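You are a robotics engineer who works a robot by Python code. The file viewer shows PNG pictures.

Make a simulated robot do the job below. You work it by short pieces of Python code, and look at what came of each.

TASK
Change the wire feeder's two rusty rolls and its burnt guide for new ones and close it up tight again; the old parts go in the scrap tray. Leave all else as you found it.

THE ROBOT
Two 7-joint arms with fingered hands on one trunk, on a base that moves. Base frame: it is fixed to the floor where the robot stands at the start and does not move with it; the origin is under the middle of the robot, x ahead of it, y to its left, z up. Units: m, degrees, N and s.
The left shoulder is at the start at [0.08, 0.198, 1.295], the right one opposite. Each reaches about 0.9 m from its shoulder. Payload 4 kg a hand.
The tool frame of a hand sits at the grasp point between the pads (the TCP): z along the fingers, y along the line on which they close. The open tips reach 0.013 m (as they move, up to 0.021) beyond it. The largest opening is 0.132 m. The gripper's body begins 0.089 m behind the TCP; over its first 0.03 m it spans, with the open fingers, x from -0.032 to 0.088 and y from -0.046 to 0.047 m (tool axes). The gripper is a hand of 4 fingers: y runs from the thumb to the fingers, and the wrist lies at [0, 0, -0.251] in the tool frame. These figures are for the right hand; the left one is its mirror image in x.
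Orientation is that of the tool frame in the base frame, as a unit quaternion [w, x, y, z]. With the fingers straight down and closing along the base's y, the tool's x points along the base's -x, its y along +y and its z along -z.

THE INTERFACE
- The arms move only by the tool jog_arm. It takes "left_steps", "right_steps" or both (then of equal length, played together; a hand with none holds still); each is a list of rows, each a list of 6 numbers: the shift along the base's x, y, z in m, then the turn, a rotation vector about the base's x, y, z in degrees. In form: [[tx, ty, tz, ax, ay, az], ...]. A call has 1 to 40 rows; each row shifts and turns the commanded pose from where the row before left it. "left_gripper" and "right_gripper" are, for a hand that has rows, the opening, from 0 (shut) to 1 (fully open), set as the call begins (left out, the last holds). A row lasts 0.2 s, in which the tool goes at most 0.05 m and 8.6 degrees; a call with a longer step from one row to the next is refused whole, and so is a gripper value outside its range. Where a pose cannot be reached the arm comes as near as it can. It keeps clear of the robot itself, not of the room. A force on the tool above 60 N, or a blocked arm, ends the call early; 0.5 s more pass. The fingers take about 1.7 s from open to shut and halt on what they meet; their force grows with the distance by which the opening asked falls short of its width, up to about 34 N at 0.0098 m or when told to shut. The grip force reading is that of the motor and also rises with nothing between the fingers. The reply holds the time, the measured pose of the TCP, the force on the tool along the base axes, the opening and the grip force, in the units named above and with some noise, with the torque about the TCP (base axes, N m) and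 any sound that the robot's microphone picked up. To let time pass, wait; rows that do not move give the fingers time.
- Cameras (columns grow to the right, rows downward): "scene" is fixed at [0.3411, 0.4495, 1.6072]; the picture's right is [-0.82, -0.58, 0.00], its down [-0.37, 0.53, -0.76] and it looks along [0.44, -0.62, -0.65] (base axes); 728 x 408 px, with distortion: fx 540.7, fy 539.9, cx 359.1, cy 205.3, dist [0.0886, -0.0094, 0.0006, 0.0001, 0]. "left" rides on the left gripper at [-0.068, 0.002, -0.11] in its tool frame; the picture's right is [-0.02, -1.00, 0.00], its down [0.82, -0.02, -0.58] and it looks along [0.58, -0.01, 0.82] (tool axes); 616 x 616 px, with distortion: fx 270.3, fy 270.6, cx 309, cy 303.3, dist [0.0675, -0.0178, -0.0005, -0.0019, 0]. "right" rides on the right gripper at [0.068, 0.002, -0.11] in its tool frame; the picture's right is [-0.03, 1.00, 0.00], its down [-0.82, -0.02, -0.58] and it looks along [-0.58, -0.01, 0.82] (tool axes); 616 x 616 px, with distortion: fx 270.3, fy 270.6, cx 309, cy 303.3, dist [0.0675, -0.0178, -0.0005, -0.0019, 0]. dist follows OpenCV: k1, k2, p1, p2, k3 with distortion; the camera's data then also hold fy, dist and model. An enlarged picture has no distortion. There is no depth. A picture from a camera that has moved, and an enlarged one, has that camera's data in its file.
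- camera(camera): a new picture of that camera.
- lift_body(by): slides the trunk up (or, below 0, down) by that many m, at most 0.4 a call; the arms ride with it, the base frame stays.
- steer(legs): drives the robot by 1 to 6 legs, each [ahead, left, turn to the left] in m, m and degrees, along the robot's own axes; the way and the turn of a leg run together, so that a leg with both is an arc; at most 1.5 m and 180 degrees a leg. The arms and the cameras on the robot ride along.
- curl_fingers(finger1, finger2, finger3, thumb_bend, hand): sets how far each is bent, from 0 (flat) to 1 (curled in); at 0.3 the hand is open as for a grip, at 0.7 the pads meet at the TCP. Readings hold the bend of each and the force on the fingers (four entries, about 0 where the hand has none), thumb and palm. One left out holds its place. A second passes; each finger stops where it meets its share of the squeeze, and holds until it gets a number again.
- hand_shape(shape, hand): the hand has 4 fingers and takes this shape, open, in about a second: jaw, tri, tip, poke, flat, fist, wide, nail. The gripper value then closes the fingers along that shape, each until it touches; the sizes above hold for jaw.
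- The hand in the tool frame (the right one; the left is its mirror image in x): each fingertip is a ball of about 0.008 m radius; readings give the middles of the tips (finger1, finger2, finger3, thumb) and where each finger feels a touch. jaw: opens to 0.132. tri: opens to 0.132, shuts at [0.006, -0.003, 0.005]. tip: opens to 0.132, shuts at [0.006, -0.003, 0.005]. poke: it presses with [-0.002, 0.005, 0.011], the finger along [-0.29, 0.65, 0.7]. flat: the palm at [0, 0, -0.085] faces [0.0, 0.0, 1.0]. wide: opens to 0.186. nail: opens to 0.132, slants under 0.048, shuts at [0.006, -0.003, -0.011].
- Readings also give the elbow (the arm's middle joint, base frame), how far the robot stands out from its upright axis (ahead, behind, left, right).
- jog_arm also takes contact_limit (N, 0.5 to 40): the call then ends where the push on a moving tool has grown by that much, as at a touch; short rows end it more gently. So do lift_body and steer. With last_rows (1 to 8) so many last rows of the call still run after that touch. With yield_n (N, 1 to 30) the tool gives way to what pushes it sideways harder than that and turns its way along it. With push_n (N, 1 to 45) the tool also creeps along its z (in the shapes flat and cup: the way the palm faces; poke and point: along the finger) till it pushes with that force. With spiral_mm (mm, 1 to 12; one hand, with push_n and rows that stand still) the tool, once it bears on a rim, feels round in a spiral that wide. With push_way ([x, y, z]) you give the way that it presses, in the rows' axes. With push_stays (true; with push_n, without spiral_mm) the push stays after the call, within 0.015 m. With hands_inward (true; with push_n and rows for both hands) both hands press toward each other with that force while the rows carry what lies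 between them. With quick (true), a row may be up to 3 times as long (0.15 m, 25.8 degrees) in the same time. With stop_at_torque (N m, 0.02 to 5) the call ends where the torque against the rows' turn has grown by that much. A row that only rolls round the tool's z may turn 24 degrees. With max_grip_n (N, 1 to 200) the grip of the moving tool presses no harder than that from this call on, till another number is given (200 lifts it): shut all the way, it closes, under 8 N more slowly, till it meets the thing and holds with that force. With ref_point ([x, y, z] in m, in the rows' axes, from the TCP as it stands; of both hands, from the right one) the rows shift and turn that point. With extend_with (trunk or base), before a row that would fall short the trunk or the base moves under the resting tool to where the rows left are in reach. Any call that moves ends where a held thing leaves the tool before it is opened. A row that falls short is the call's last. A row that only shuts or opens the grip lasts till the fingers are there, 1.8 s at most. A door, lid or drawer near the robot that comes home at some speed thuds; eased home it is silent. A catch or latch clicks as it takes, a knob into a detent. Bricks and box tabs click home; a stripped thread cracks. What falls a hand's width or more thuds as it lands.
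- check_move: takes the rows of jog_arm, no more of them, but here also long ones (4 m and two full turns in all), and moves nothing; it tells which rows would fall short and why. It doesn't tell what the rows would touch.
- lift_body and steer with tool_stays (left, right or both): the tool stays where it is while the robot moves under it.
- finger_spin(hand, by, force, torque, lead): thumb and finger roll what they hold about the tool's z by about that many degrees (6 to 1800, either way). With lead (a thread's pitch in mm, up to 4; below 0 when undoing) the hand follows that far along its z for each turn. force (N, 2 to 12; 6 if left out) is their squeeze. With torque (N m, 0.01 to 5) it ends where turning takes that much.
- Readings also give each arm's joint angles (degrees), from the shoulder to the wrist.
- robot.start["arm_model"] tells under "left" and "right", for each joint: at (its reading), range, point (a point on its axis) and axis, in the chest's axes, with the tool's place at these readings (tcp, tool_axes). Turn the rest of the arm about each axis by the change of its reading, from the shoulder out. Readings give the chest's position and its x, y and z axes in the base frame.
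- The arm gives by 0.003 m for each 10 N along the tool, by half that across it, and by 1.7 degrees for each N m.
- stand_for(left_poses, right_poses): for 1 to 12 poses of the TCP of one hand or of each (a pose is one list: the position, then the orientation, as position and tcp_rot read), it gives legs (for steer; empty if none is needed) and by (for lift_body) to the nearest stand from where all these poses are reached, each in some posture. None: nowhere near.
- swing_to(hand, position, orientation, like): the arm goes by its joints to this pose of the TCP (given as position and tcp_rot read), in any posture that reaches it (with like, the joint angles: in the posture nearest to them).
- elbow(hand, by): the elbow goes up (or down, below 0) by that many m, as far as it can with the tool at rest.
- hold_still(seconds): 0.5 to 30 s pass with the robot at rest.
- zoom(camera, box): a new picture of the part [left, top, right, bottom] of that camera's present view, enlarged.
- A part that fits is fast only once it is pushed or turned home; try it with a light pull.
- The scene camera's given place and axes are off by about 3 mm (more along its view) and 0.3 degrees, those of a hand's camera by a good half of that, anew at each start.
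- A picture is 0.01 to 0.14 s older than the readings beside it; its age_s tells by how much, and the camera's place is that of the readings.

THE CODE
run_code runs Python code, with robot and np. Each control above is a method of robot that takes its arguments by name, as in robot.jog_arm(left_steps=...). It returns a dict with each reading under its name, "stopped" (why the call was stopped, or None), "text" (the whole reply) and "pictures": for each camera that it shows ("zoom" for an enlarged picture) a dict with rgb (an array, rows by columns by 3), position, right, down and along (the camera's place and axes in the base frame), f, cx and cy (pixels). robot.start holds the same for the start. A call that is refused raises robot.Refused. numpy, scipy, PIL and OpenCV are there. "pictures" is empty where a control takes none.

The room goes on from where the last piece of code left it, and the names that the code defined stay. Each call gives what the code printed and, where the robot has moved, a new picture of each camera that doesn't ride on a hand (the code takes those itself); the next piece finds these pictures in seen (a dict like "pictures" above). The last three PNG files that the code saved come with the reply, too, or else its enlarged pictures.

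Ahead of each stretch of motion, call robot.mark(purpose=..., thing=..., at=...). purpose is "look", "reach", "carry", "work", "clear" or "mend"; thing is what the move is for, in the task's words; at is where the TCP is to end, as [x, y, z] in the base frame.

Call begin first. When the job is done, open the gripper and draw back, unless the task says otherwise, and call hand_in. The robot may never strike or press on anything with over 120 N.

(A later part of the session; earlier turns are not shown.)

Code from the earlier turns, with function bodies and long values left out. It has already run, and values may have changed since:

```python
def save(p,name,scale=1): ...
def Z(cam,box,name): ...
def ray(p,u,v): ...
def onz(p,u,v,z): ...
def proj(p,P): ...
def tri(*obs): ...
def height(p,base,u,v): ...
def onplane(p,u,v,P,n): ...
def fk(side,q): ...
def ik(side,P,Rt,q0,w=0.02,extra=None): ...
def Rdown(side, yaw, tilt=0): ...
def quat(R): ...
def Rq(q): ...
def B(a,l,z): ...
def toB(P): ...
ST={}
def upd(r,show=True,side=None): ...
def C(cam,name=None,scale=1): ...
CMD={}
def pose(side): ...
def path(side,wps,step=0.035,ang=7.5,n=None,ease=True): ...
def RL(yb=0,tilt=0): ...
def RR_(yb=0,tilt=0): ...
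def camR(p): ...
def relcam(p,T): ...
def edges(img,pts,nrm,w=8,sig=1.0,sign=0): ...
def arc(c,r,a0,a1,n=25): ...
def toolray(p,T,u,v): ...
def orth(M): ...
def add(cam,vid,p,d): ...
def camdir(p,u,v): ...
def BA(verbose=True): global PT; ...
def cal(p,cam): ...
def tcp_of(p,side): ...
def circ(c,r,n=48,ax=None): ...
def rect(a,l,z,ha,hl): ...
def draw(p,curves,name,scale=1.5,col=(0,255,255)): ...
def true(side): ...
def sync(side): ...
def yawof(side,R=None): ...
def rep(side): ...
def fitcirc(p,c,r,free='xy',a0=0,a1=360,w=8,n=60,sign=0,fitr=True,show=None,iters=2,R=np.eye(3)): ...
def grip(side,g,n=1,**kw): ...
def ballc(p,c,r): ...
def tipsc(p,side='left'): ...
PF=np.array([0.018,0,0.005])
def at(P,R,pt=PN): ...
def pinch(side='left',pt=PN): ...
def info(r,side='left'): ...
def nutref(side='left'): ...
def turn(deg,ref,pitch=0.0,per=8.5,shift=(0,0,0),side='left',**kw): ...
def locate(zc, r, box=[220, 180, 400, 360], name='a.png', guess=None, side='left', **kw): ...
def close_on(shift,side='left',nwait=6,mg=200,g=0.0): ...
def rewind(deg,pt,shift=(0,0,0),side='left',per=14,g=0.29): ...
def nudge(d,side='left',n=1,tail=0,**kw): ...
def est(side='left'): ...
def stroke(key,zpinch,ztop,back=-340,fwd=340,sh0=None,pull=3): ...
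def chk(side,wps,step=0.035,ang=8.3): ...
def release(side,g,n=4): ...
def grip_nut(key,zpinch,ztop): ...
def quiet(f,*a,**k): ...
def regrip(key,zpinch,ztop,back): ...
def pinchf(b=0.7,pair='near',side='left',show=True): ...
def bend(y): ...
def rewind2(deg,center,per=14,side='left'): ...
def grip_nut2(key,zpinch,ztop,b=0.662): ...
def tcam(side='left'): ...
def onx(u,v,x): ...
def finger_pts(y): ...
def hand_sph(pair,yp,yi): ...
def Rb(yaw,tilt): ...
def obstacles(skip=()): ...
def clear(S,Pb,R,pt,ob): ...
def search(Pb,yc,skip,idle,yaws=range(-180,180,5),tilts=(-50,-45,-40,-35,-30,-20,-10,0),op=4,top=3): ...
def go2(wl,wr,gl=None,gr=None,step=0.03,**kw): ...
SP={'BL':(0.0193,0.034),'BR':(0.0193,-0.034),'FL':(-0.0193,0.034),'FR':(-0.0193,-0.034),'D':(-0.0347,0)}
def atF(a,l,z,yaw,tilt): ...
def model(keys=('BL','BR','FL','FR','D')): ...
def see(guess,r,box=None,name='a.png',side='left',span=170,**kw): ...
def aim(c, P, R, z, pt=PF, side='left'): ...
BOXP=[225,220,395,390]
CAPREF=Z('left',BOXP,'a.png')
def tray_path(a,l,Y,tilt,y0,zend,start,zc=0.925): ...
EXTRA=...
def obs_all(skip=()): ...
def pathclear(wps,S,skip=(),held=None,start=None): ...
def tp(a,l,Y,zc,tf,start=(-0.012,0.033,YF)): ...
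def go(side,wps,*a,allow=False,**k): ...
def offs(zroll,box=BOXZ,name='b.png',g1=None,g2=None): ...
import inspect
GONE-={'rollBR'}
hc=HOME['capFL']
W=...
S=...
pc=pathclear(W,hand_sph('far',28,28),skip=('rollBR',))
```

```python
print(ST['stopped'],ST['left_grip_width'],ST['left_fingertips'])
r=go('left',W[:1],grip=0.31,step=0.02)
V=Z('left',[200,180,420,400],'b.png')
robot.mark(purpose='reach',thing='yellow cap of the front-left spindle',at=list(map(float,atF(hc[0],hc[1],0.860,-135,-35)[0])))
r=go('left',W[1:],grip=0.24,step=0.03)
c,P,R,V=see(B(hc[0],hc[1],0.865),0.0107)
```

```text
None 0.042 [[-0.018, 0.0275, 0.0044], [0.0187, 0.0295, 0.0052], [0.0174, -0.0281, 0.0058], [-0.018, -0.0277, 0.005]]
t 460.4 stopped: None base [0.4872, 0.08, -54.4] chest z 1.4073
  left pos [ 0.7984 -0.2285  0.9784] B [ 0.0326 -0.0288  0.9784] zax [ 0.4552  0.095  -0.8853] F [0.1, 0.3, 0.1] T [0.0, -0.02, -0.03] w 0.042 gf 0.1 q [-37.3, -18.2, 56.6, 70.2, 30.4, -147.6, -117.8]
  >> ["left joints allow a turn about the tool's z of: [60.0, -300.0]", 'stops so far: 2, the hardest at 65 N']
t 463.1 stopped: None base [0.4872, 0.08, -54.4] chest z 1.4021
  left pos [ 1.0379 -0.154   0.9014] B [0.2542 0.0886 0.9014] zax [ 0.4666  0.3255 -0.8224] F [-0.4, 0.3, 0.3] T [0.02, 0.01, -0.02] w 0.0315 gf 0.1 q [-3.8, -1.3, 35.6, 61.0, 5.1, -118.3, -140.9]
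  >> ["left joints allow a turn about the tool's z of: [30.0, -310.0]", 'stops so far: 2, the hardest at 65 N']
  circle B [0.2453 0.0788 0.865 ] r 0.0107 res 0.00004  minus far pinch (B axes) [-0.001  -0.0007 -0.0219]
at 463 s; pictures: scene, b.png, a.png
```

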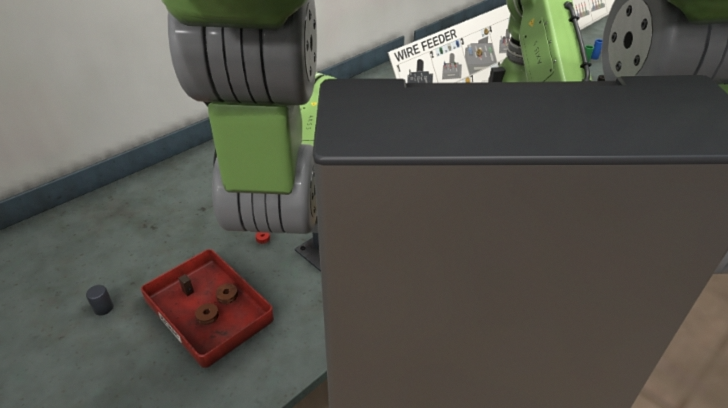

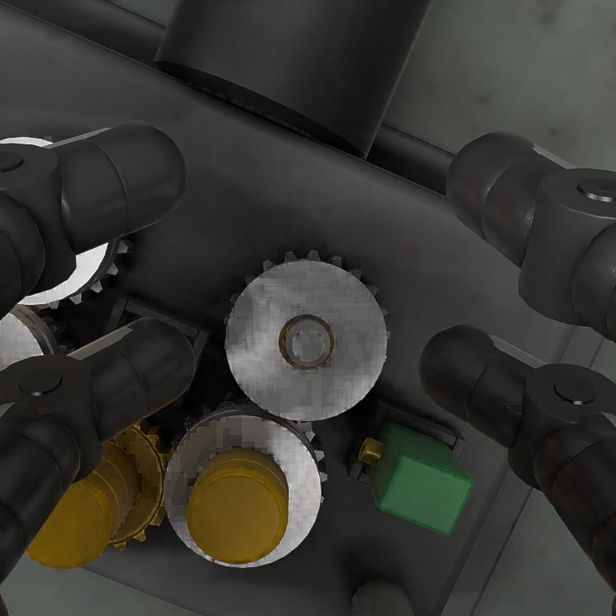

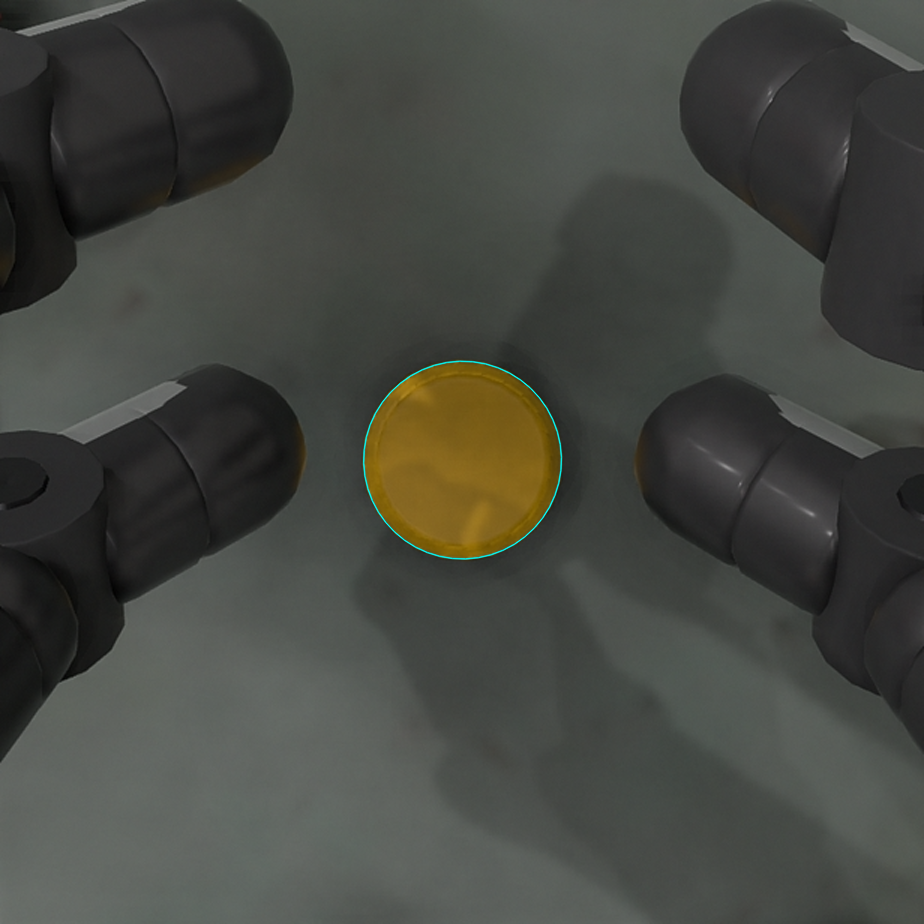

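```python
CMD['left']=est()
d=aim(c,P,R,0.868); d[:2]*=0.7
r=nudge(d,n=2)
r=nudge([0,0,-0.0075],n=3,contact_limit=2.5)
c,P,R,V=see(c,0.0107)
print(toB(P+R@PF))
```

```text
t 463.9 stopped: None base [0.4872, 0.08, -54.4] chest z 1.3966
  left pos [ 1.0356 -0.1548  0.8798] B [0.2521 0.0873 0.8798] zax [ 0.4679  0.3226 -0.8228] F [-0.1, 0.0, -0.3] T [0.02, 0.0, 0.0] w 0.0315 gf 0.0 q [-4.1, -0.1, 32.8, 60.7, 3.9, -115.9, -140.9]
  >> ["left joints allow a turn about the tool's z of: [30.0, -310.0]", 'stops so far: 2, the hardest at 65 N']
t 465.2 stopped: stopped in row 3 (left hand): the force on the tool changed by as much as was asked; the commanded pose now lies on the row's line, as far along as the tool got base [0.4872, 0.08, -54.4] chest z 1.3965
  left pos [ 1.0342 -0.1568  0.8739] B [0.2511 0.0851 0.8739] zax [ 0.4679  0.3226 -0.8228] F [0.4, 0.2, 0.7] T [0.02, 0.01, -0.02] w 0.0314 gf 0.0 q [-4.1, 0.4, 32.2, 59.9, 3.5, -114.9, -140.9]
  >> ["left joints allow a turn about the tool's z of: [30.0, -310.0]", 'stops so far: 2, the hardest at 65 N', "stopped in row 3 (left hand): the force on the tool changed by as much as was asked; the commanded pose now lies on the row's line, as far along as the tool got"]
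  circle B [0.2453 0.0781 0.865 ] r 0.0107 res 0.00003  minus far pinch (B axes) [0.0002 0.0021 0.004 ]
[0.2451 0.076  0.861 ]
at 465 s; pictures: scene, a.png
```

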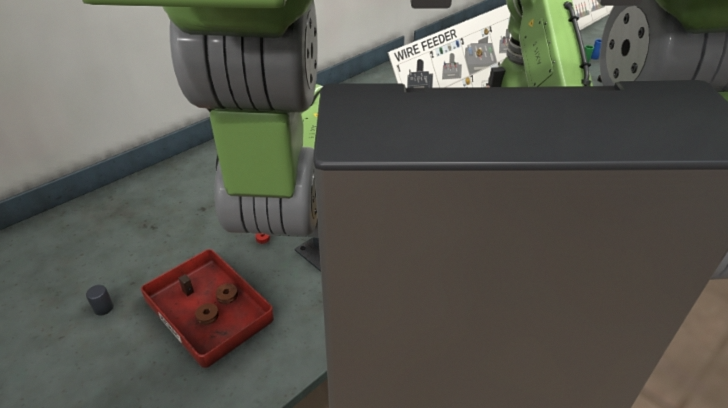

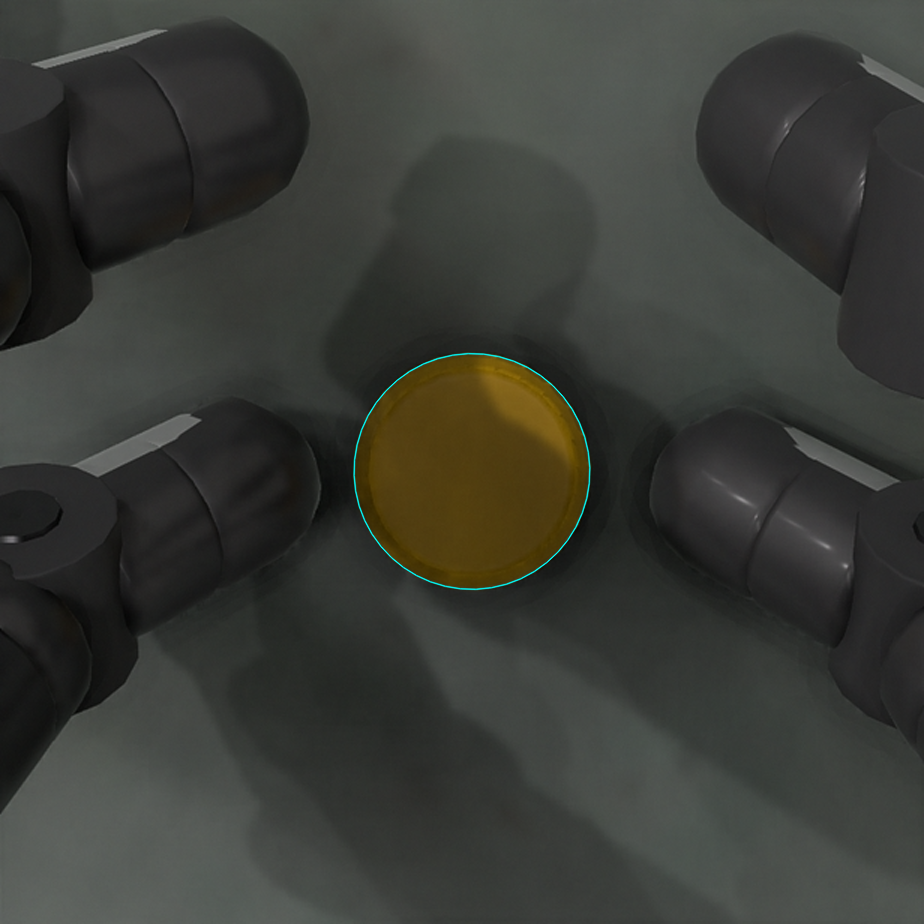

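```python
d=(c-(P+R@PF))*0.8; d[2]=0.0003
r=close_on(d,nwait=8,mg=200)
c,P,R,V=see(c,0.0107,name='b.png')
CAPT0=R.T@(c-P); print('cap top in tool',CAPT0, 'up in tool',R.T@np.array([0,0,1.]))
CAP_R0=R.copy()
```

```text
t 467.1 stopped: None base [0.4872, 0.08, -54.4] chest z 1.3965
  left pos [ 1.036  -0.1556  0.8739] B [0.2527 0.0866 0.8739] zax [ 0.4679  0.3226 -0.8228] F [0.7, 1.2, 1.0] T [0.0, 0.02, 0.0] w 0.0059 gf 34.4 q [-4.0, 0.1, 32.2, 60.2, 3.4, -114.8, -141.0]
  w 0.0059 gf 34.4 ff [0.1, 29.6, 29.7, 0.0, 0.1, 0.1] bend [0.71, 0.67, 0.66, 0.73] meanF [-0.11, -0.06, 1.13] F [0.7, 1.2, 1.0] T [0.0, 0.02, 0.0]
  tips [[-0.0175, 0.0056, 0.0046], [0.0183, 0.0148, 0.0041], [0.018, -0.016, 0.004], [-0.0179, -0.0031, 0.0032]] touch [None, [0.0176, 0.0096, 0.0039], [0.018, -0.0108, 0.0033], None]
  circle B [0.243  0.0777 0.865 ] r 0.0108 res 0.00004  minus far pinch (B axes) [-0.0001 -0.001   0.0046]
cap top in tool [ 0.016  -0.0006  0.0008] up in tool [-0.5687  0.0021 -0.8226]
at 468 s; pictures: scene, b.png
```

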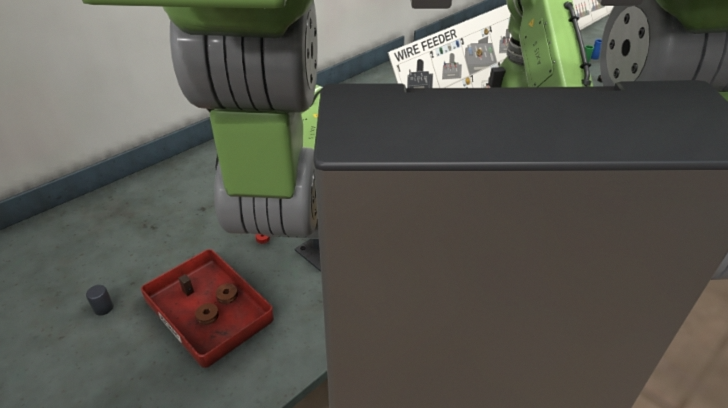

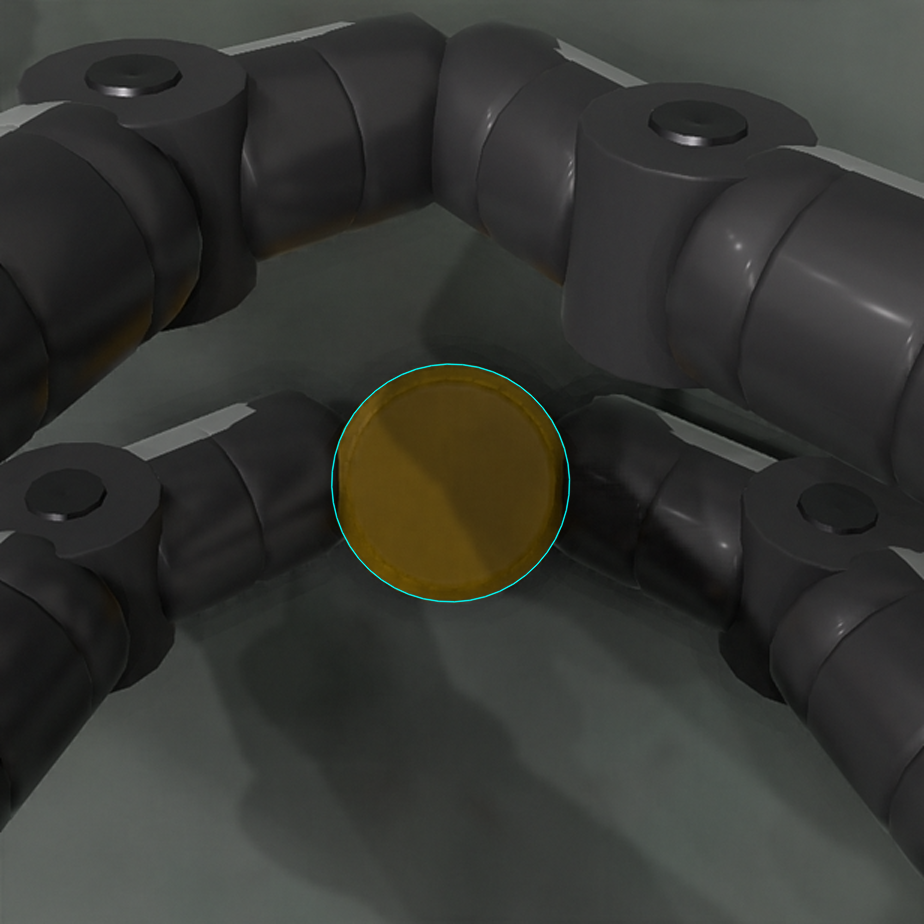

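```python
EXTRA.pop('capFLt',None)
GONE-={'rollFL'}
CMD['left']=est()
p0=toB(CMD['left'][0]+CMD['left'][1]@PF)
sa,sl=SP['FL']
W=[atF(p0[0],p0[1],0.89,-135,-35),atF(0.2,0.06,0.955,-136,-35),atF(0.07,0.03,0.995,-139,-35),atF(sa+0.008,sl,0.985,-140,-35),atF(sa+0.0005,sl,0.957,-140,-35)]
up=np.array([-0.5687,0,-0.8226]); heldcap=np.array([[*(PF-up*0.002),0.0107]])
pc=pathclear(W,hand_sph('far',15.5,5),held=heldcap); print(pc)
print(chk('left',W,0.03))
if min(x[0] for x in pc[1:])>1:
    robot.mark(purpose='carry',thing='yellow cap back onto the front-left spindle',at=list(map(float,atF(sa,sl,0.9415,-140,-35)[0])))
    r=go('left',W,step=0.03)
    V=Z('left',BOXP,'b.png'); P,R=tcp_of(V,'left'); print(toB(P+R@PF))
    Z('right',[255,345,355,445],'a.png')
```

```text
[(0.3, 'table'), (33.2, 'table'), (41.7, 'studL'), (27.9, 'capBL'), (0.3, 'spFL')]
every row is in reach
at 470 s; pictures: scene
```

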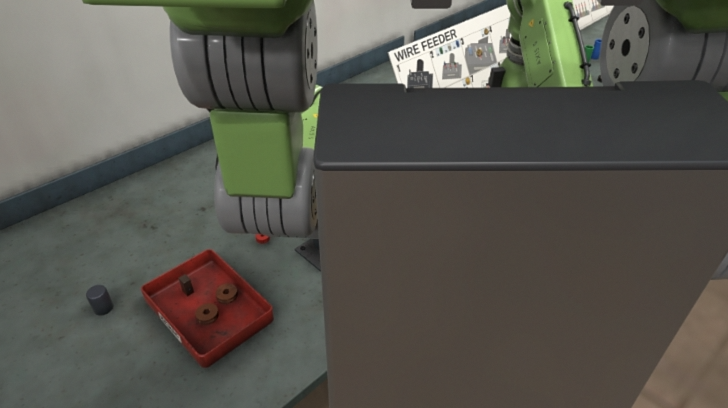

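```python
robot.mark(purpose='carry',thing='yellow cap back onto the front-left spindle',at=list(map(float,atF(sa,sl,0.9415,-140,-35)[0])))
r=go('left',W,step=0.03)
V=Z('left',BOXP,'b.png'); P,R=tcp_of(V,'left'); print(toB(P+R@PF))
Z('right',[255,345,355,445],'a.png')
```

```text
t 473.5 stopped: None base [0.4872, 0.08, -54.4] chest z 1.4218
  left pos [ 0.77   -0.1517  0.976 ] B [-0.0095  0.0415  0.976 ] zax [ 0.5007  0.2808 -0.8188] F [0.4, 0.2, -0.3] T [0.03, -0.02, -0.01] w 0.0059 gf 34.5 q [-43.8, -33.9, 75.8, 54.7, 37.4, -157.2, -83.5]
  >> ["left joints allow a turn about the tool's z of: [90.0, -260.0]", 'stops so far: 2, the hardest at 65 N']
[-0.0185  0.0356  0.9605]
at 474 s; pictures: scene, b.png, a.png
```

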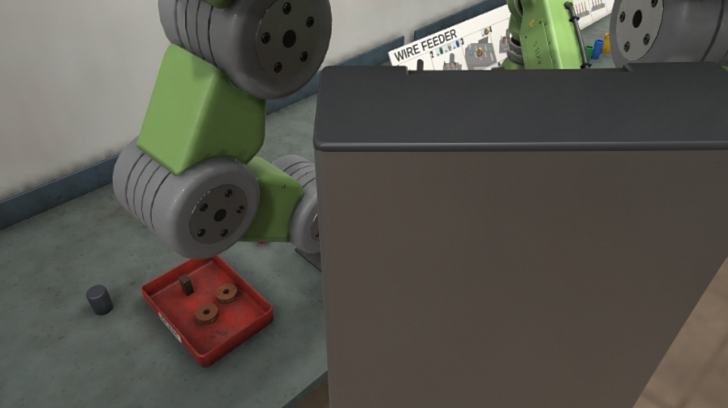

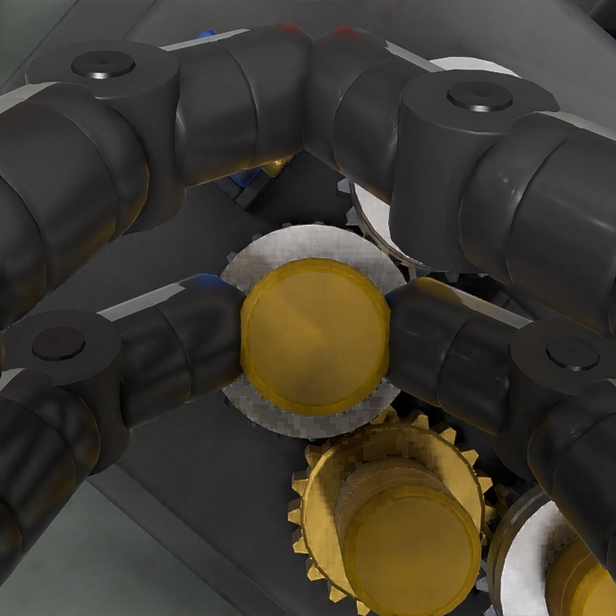

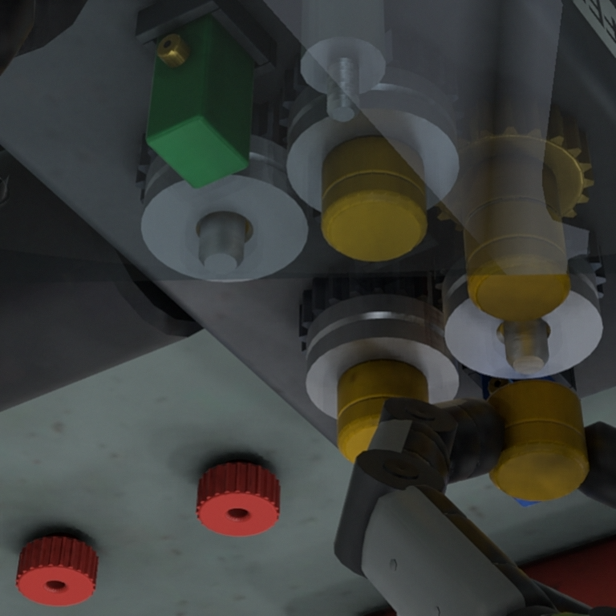

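```python
def capoff(key,capt,name='b.png',box=BOXP):
    V=Z('left',box,name); Vc=cal(V,'left'); P,R=tcp_of(V,'left')
    g=P+R@capt
    c2,r2,e2,_=fitcirc(Vc,g,0.0107,w=6,iters=3)
    g1=B(*SP[key],0.931)
    c1,r1,e1,_=fitcirc(Vc,g1,0.018,w=12,iters=3)
    draw(Vc,[circ(c1,r1),circ(c2,r2)],name)
    print('  roll',toB(c1),'r %.4f'%r1,' cap top',toB(c2),'r %.4f'%r2,' diff B',toB(c1)-toB(c2),' pinch',toB(P+R@PF),' cap axis in base',R@(CAP_R0.T@np.array([0,0,1.])))
    return (c1-c2)*[1,1,0],P,R
d,P,R=capoff('FL',CAPT0)
```

```text
roll [-0.0186  0.0339  0.931 ] r 0.0182  cap top [-0.0186  0.0345  0.9652] r 0.0108  diff B [-0.     -0.0005 -0.0342]  pinch [-0.0184  0.0356  0.9606]  cap axis in base [-0.0093 -0.0028  1.    ]
at 476 s; pictures: b.png
```

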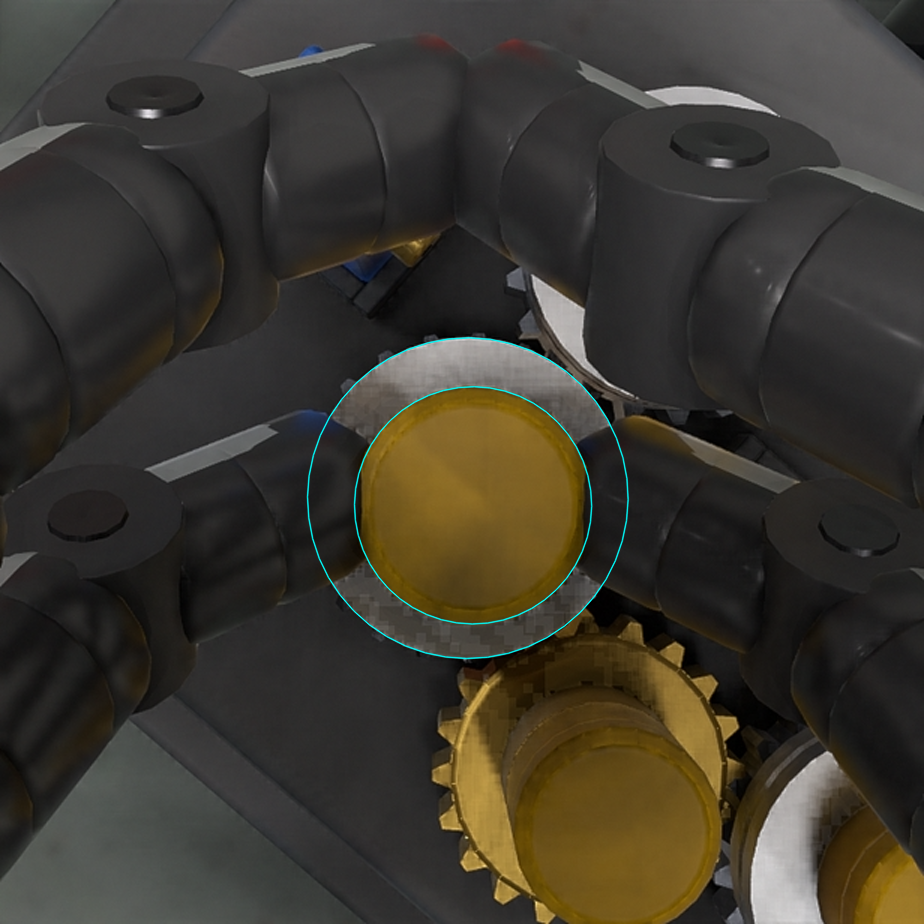

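```python
CMD['left']=est()
r=nudge(d*0.6+np.array([0,0,-0.007]),n=2,tail=1)
d,P,R=capoff('FL',CAPT0,name='a.png')
if np.linalg.norm(d)<0.001:
    z=toB(P+R@PF)[2]
    r=nudge(np.array([0,0,0.939-z]),n=7,contact_limit=5)
    d,P,R=capoff('FL',CAPT0)
    Z('right',[275,350,375,450],'c.png')
```

```text
t 479.1 stopped: None base [0.4872, 0.08, -54.4] chest z 1.4217
  left pos [ 0.7702 -0.152   0.968 ] B [-0.0092  0.0412  0.968 ] zax [ 0.4997  0.283  -0.8186] F [0.5, 0.2, 0.9] T [0.03, 0.02, 0.0] w 0.0059 gf 34.0 q [-43.5, -32.8, 73.6, 55.4, 36.1, -155.6, -84.9]
  >> ["left joints allow a turn about the tool's z of: [90.0, -260.0]", 'stops so far: 2, the hardest at 65 N']
  roll [-0.0181  0.0336  0.931 ] r 0.0183  cap top [-0.0169  0.0334  0.9581] r 0.0107  diff B [-0.0013  0.0002 -0.0271]  pinch [-0.0166  0.0346  0.9535]  cap axis in base [-0.0071 -0.0037  1.    ]
at 479 s; pictures: scene, a.png
```

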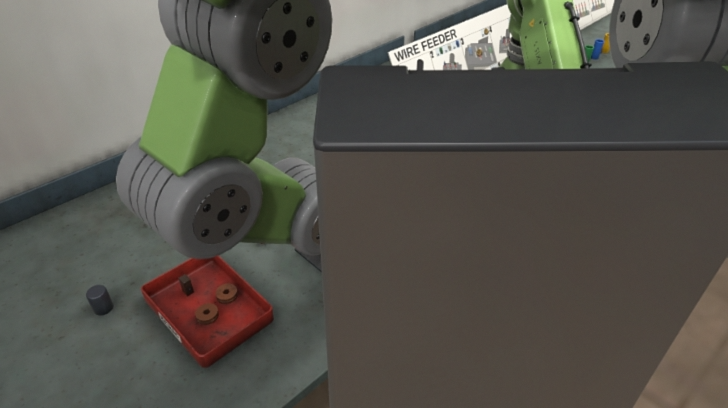

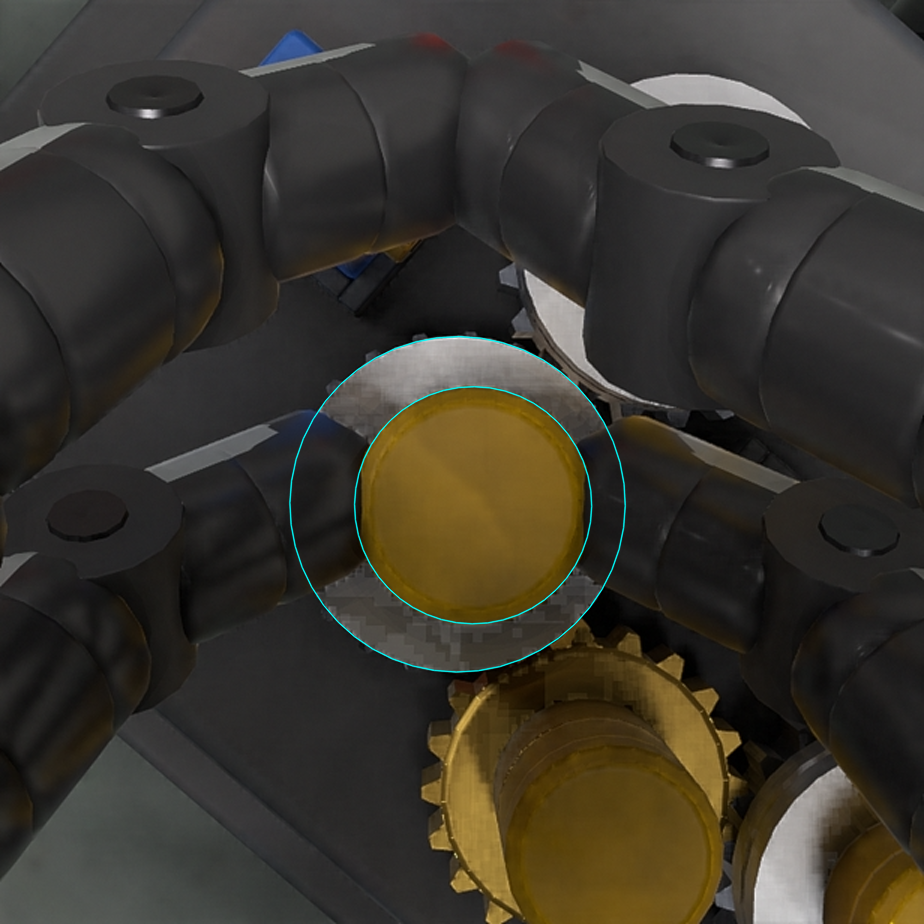

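```python
r=nudge(d*0.8+np.array([0,0,-0.001]),n=1,tail=1)
d,P,R=capoff('FL',CAPT0,name='a.png')
if np.linalg.norm(d)<0.0012:
    z=toB(P+R@PF)[2]
    r=nudge(d*0.4+np.array([0,0,0.939-z]),n=7,contact_limit=5)
    d,P,R=capoff('FL',CAPT0)
    Z('right',[275,350,375,450],'c.png')
```

```text
t 482.1 stopped: None base [0.4872, 0.08, -54.4] chest z 1.4217
  left pos [ 0.7702 -0.1515  0.9666] B [-0.0093  0.0417  0.9666] zax [ 0.5007  0.2808 -0.8188] F [0.6, 0.1, -0.3] T [-0.03, -0.01, 0.0] w 0.0059 gf 34.1 q [-43.6, -32.8, 73.3, 55.6, 35.8, -155.3, -85.0]
  >> ["left joints allow a turn about the tool's z of: [90.0, -260.0]", 'stops so far: 2, the hardest at 65 N']
  roll [-0.0186  0.0335  0.931 ] r 0.0181  cap top [-0.0182  0.034   0.9551] r 0.0107  diff B [-0.0004 -0.0004 -0.0241]  pinch [-0.0179  0.0351  0.9505]  cap axis in base [-0.008  -0.0021  1.    ]
t 485.6 stopped: None base [0.4872, 0.08, -54.4] chest z 1.4218
  left pos [ 0.7694 -0.151   0.9555] B [-0.0102  0.042   0.9555] zax [ 0.5003  0.2804 -0.8192] F [-0.9, -1.1, 3.2] T [-0.08, 0.0, 0.04] w 0.0064 gf 34.1 q [-43.7, -31.7, 70.5, 56.2, 34.1, -152.9, -86.4]
  >> ["left joints allow a turn about the tool's z of: [90.0, -260.0]", 'stops so far: 2, the hardest at 65 N']
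  roll [-0.0186  0.0332  0.931 ] r 0.0180  cap top [-0.0189  0.0334  0.9442] r 0.0108  diff B [ 0.0003 -0.0002 -0.0132]  pinch [-0.0186  0.0347  0.9396]  cap axis in base [-0.0084  0.0007  1.    ]
at 488 s; pictures: scene, a.png, b.png, c.png
```

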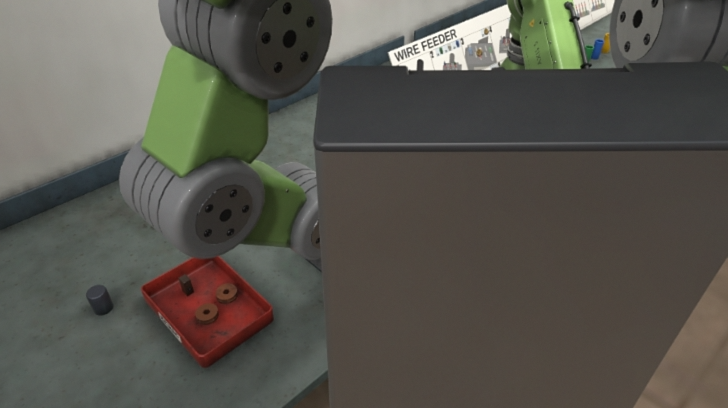

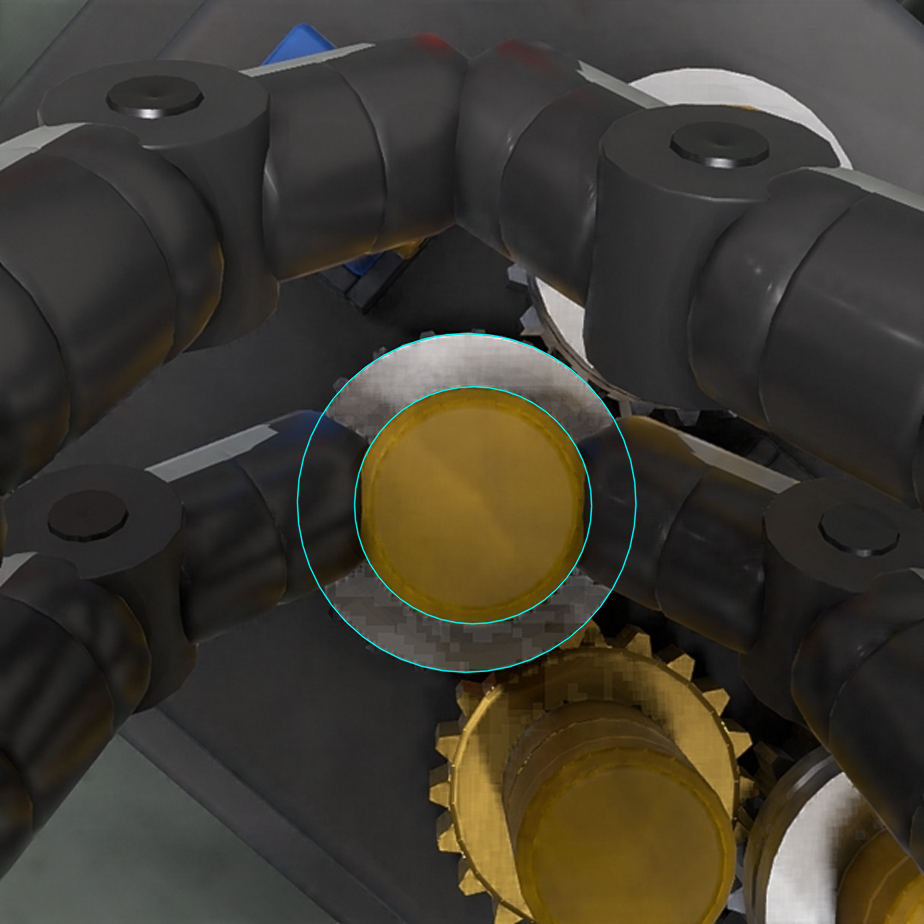

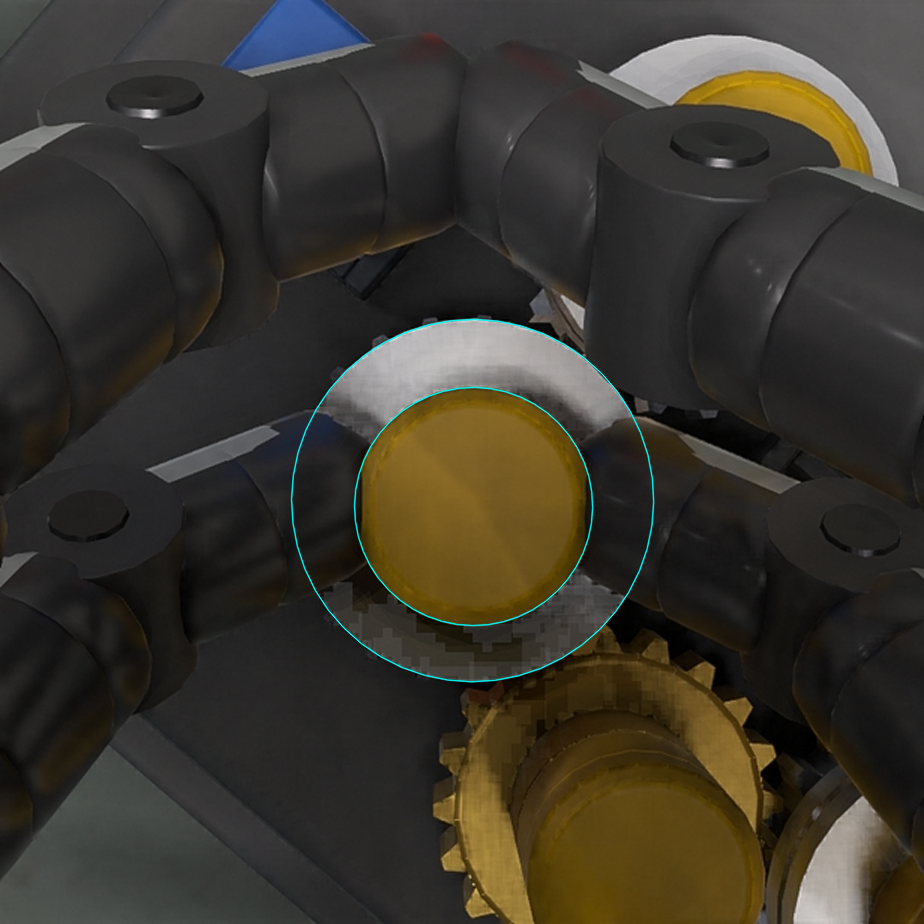

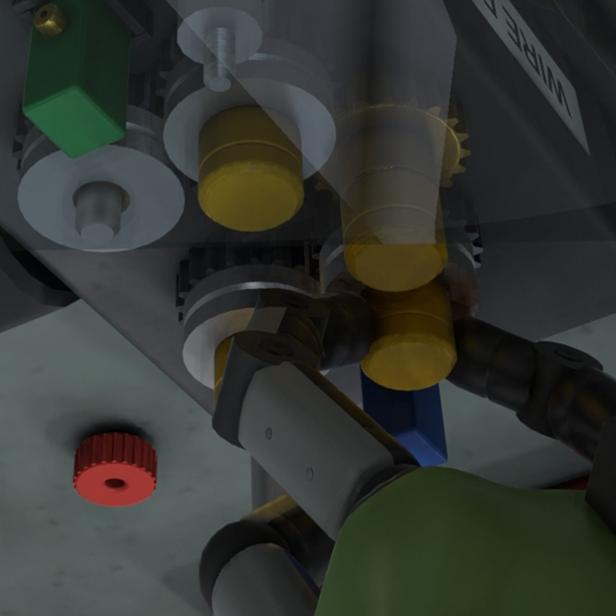

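```python
robot.mark(purpose='work',thing='press the yellow cap home on the front-left spindle',at=list(map(float,CMD['left'][0]-[0,0,0.002])))
r=nudge([0,0,-0.006],n=6,tail=1,contact_limit=17)
print(r['text'][-600:])
d,P,R=capoff('FL',CAPT0)
print(ST.get('left_touch'),ST['left_finger forces'],ST['left_fingertips'])
Z('right',[275,350,375,450],'c.png')
```

```text
t 489.6 stopped: stopped in row 7 (left hand): the force on the tool changed by as much as was asked; the commanded pose now lies on the row's line, as far along as the tool got base [0.4871, 0.08, -54.4] chest z 1.4216
  left pos [ 0.7698 -0.1518  0.9562] B [-0.0097  0.0413  0.9562] zax [ 0.5022  0.2759 -0.8195] F [0.0, 1.5, 2.9] T [-0.01, 0.03, -0.02] w 0.0065 gf 33.8 q [-43.6, -31.5, 70.4, 56.3, 33.8, -152.6, -86.9]
  >> ["left joints allow a turn about the tool's z of: [90.0, -260.0]", 'stops so far: 2, the hardest at 65 N', "stopped in row 7 (left hand): the force on the tool changed by as much as was asked; the commanded pose now lies on the row's line, as far along as the tool got"]
, -27.9, 83.1, 62.0, 109.7, 160.2, -79.9]
right_elbow: [0.4214, -0.1644, 1.2082]
left joints allow a turn about the tool's z of: [90.0, -260.0]
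trunk travel left (down, up): [-0.832, 0.008]
robot x, y, heading: [0.4871, 0.08, -54.4]
stands out: [0.509, 0.275, 0.342, 0.275]
chest position: [0.486, 0.0772, 1.4216]
chest axes: [[0.5823, -0.813, -0.0008], [0.813, 0.5823, 0.0004], [0.0001, -0.0009, 1.0]]
stops so far: 2, the hardest at 65 N
stopped in row 7 (left hand): the force on the tool changed by as much as was asked; the commanded pose now lies on the row's line, as far along as the tool got
  roll [-0.0186  0.0341  0.931 ] r 0.0182  cap top [-0.0187  0.0336  0.9453] r 0.0108  diff B [ 0.0001  0.0006 -0.0143]  pinch [-0.0182  0.0347  0.9407]  cap axis in base [-0.0068  0.0013  1.    ]
[None, [0.0197, 0.0107, 0.0039], [0.0195, -0.0105, 0.0038], None] [0.0, 34.8, 33.7, 0.1, 0.1, 0.1] [[-0.0175, 0.0056, 0.0046], [0.0183, 0.0148, 0.0041], [0.018, -0.016, 0.004], [-0.0179, -0.0031, 0.0032]]
at 492 s; pictures: scene, b.png, c.png
```

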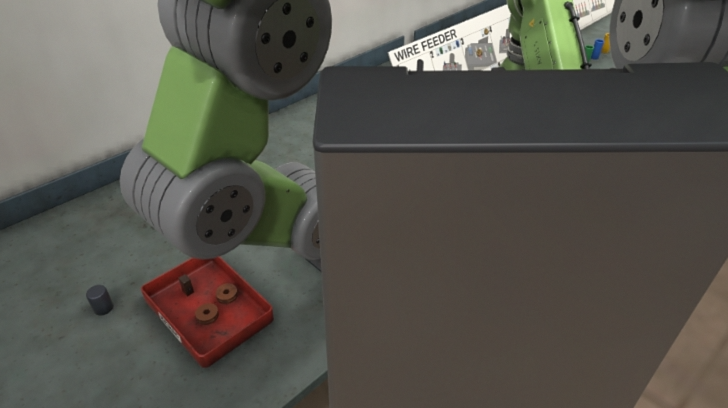

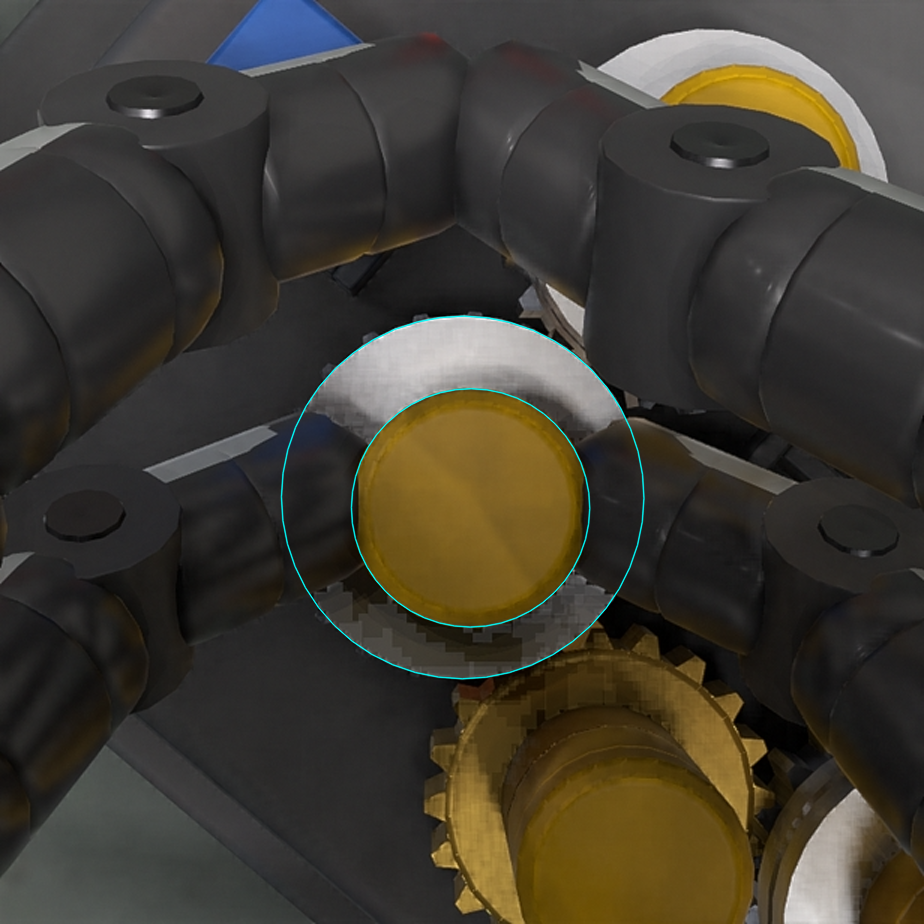

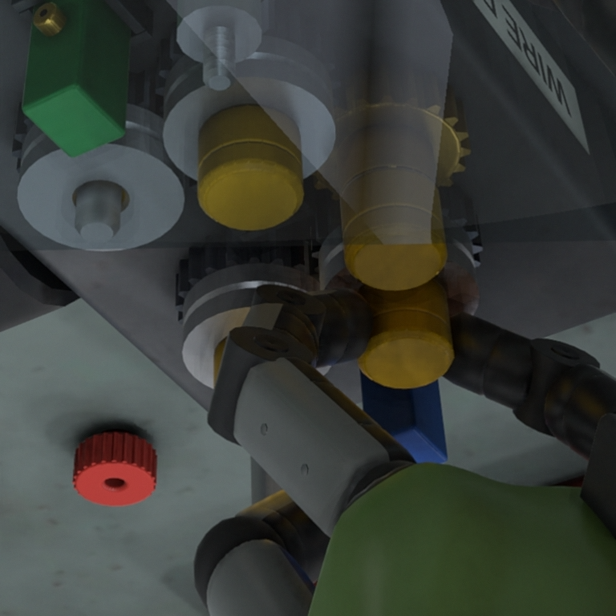

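```python
print([k for k in r.keys() if not k.startswith(('left_','right_'))])
for i in range(3):
    r=nudge([0,0,0.0008],n=1,tail=3)
    print(i,[ (k,r[k]) for k in r if 'mean' in k and 'left' in k], r['left_ft_force'])
    F=[r[k] for k in r if 'mean' in k and 'left' in k][0]
    if F[2]<-2.5: break
d,P,R=capoff('FL',CAPT0)
Z('right',[275,350,375,450],'c.png')
```

```text
['stopped', 'text', 'time', "left joints allow a turn about the tool's z of", 'trunk travel left (down, up)', 'robot x, y, heading', 'stands out', 'chest position', 'chest axes', 'stops so far', 'stopped in row 7 (left hand)', 'pictures']
t 494.6 stopped: None base [0.4872, 0.08, -54.4] chest z 1.4218
  left pos [ 0.7699 -0.1518  0.9561] B [-0.0096  0.0413  0.9561] zax [ 0.5022  0.2759 -0.8195] F [-1.0, 1.2, 3.6] T [0.01, 0.05, 0.0] w 0.0065 gf 34.6 q [-43.7, -31.4, 70.3, 56.3, 33.8, -152.6, -86.9]
  >> ["left joints allow a turn about the tool's z of: [90.0, -260.0]", 'stops so far: 2, the hardest at 65 N']
0 [('left_mean force', [-0.96, 1.98, 3.5])] [-1.0, 1.2, 3.6]
t 495.6 stopped: None base [0.4871, 0.08, -54.4] chest z 1.4217
  left pos [ 0.7702 -0.1518  0.9563] B [-0.0093  0.0414  0.9563] zax [ 0.4998  0.277  -0.8207] F [-1.8, 1.9, 0.3] T [0.01, 0.07, -0.02] w 0.0065 gf 34.2 q [-43.5, -31.5, 70.4, 56.3, 33.9, -152.6, -87.0]
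  >> ["left joints allow a turn about the tool's z of: [90.0, -260.0]", 'stops so far: 2, the hardest at 65 N']
1 [('left_mean force', [-2.29, 1.77, 0.59])] [-1.8, 1.9, 0.3]
t 496.6 stopped: None base [0.4872, 0.08, -54.4] chest z 1.4217
  left pos [ 0.7703 -0.1511  0.958 ] B [-0.0093  0.0421  0.958 ] zax [ 0.4993  0.2783 -0.8205] F [-2.6, 0.3, -0.4] T [0.02, 0.03, -0.02] w 0.0065 gf 34.0 q [-43.6, -31.9, 70.9, 56.4, 34.0, -153.0, -86.7]
  >> ["left joints allow a turn about the tool's z of: [90.0, -260.0]", 'stops so far: 2, the hardest at 65 N']
2 [('left_mean force', [-2.43, 0.55, -0.66])] [-2.6, 0.3, -0.4]
  roll [-0.0198  0.033   0.931 ] r 0.0181  cap top [-0.0195  0.0329  0.9466] r 0.0108  diff B [-0.0003  0.     -0.0156]  pinch [-0.019  0.034  0.942]  cap axis in base [-0.0059  0.0012  1.    ]
at 499 s; pictures: scene, b.png, c.png
```

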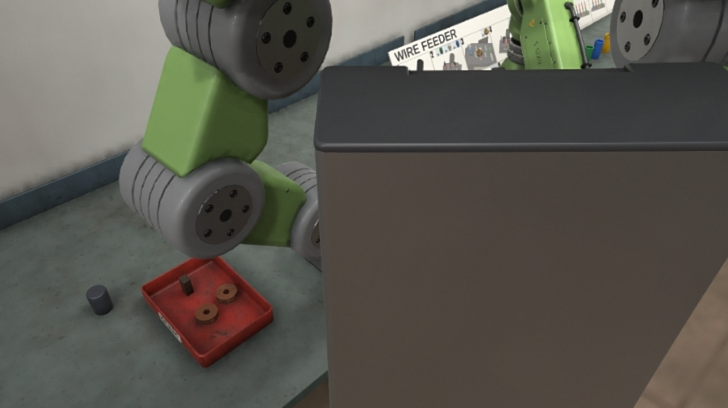

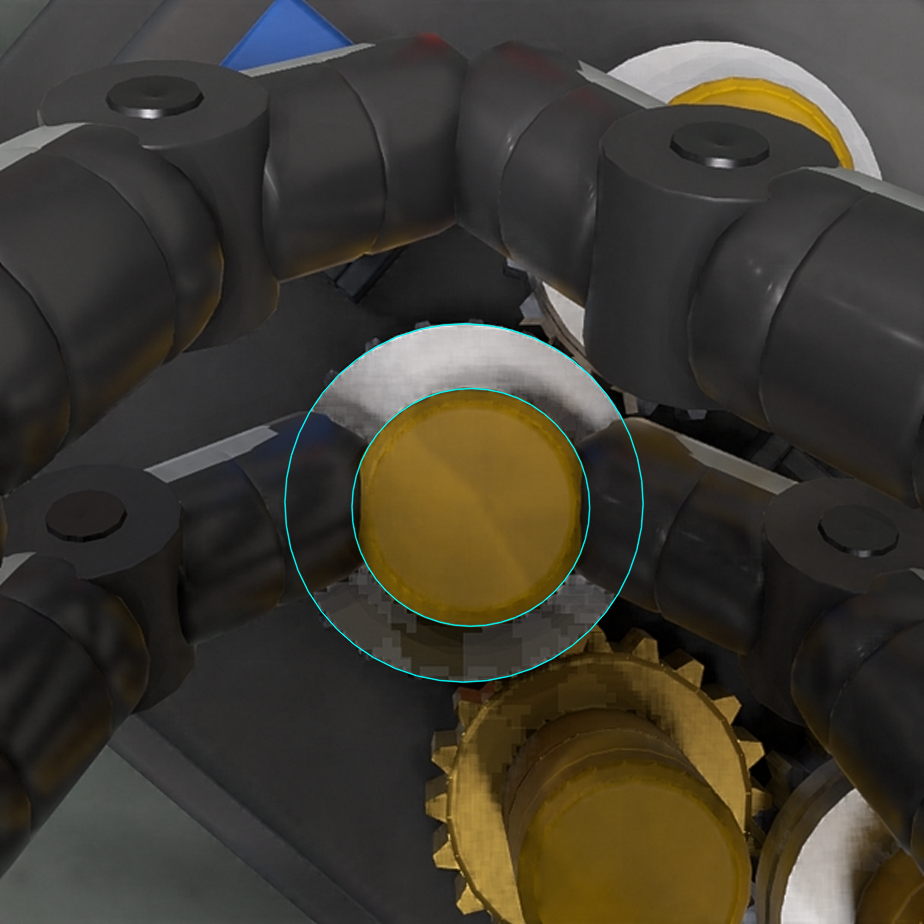

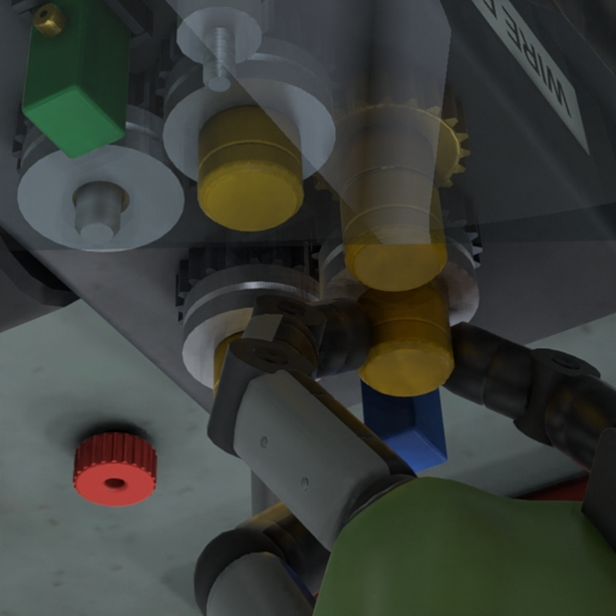

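```python
robot.mark(purpose='mend',thing='yellow cap on the front-left spindle: grip it higher to press it home',at=list(map(float,CMD['left'][0])))
r=upd(robot.jog_arm(left_steps=[[0,0,0.0005,0,0,0]]+[[0]*6]*2,left_gripper=0.19),False); print(r['stopped'],r['left_grip_width'],r.get('left_touch'),r['left_ft_force'])
V=Z('left',BOXP,'a.png'); Vc=cal(V,'left'); P,R=tcp_of(V,'left')
c2,r2,e2,_=fitcirc(Vc,B(*SP['FL'],0.9465),0.0107,w=10,iters=3)
c1,r1,e1,_=fitcirc(Vc,B(*SP['FL'],0.931),0.018,w=12,iters=3)
draw(Vc,[circ(c1,r1),circ(c2,r2)],'a.png'); print(toB(c2),r2,toB(c1),r1,'pinch',toB(P+R@PF))
Z('right',[275,350,375,450],'c.png')
Vr=cal(CAPREF,'left'); print(Vr.keys())
c2,r2,e2,_=fitcirc(Vr,B(*SP['BR'],0.9465),0.0107,w=10,iters=3)
c1,r1,e1,_=fitcirc(Vr,B(*SP['BR'],0.931),0.018,w=12,iters=3)
draw(Vr,[circ(c1,r1),circ(c2,r2)],'b.png'); print(toB(c2),r2,toB(c1),r1)
```

```text
None 0.0259 None [0.1, -0.5, 0.0]
[-0.0185  0.0325  0.9465] 0.010717763177856388 [-0.0179  0.0326  0.931 ] 0.018210218991903376 pinch [-0.0165  0.0335  0.9434]
dict_keys(['position', 'right', 'down', 'along', 'f', 'cx', 'cy', 'age_s', 'rgb'])
[ 0.0203 -0.0353  0.9465] 0.010729071584051645 [ 0.0196 -0.0356  0.931 ] 0.018805797161219964
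at 500 s; pictures: scene, a.png, c.png, b.png
```

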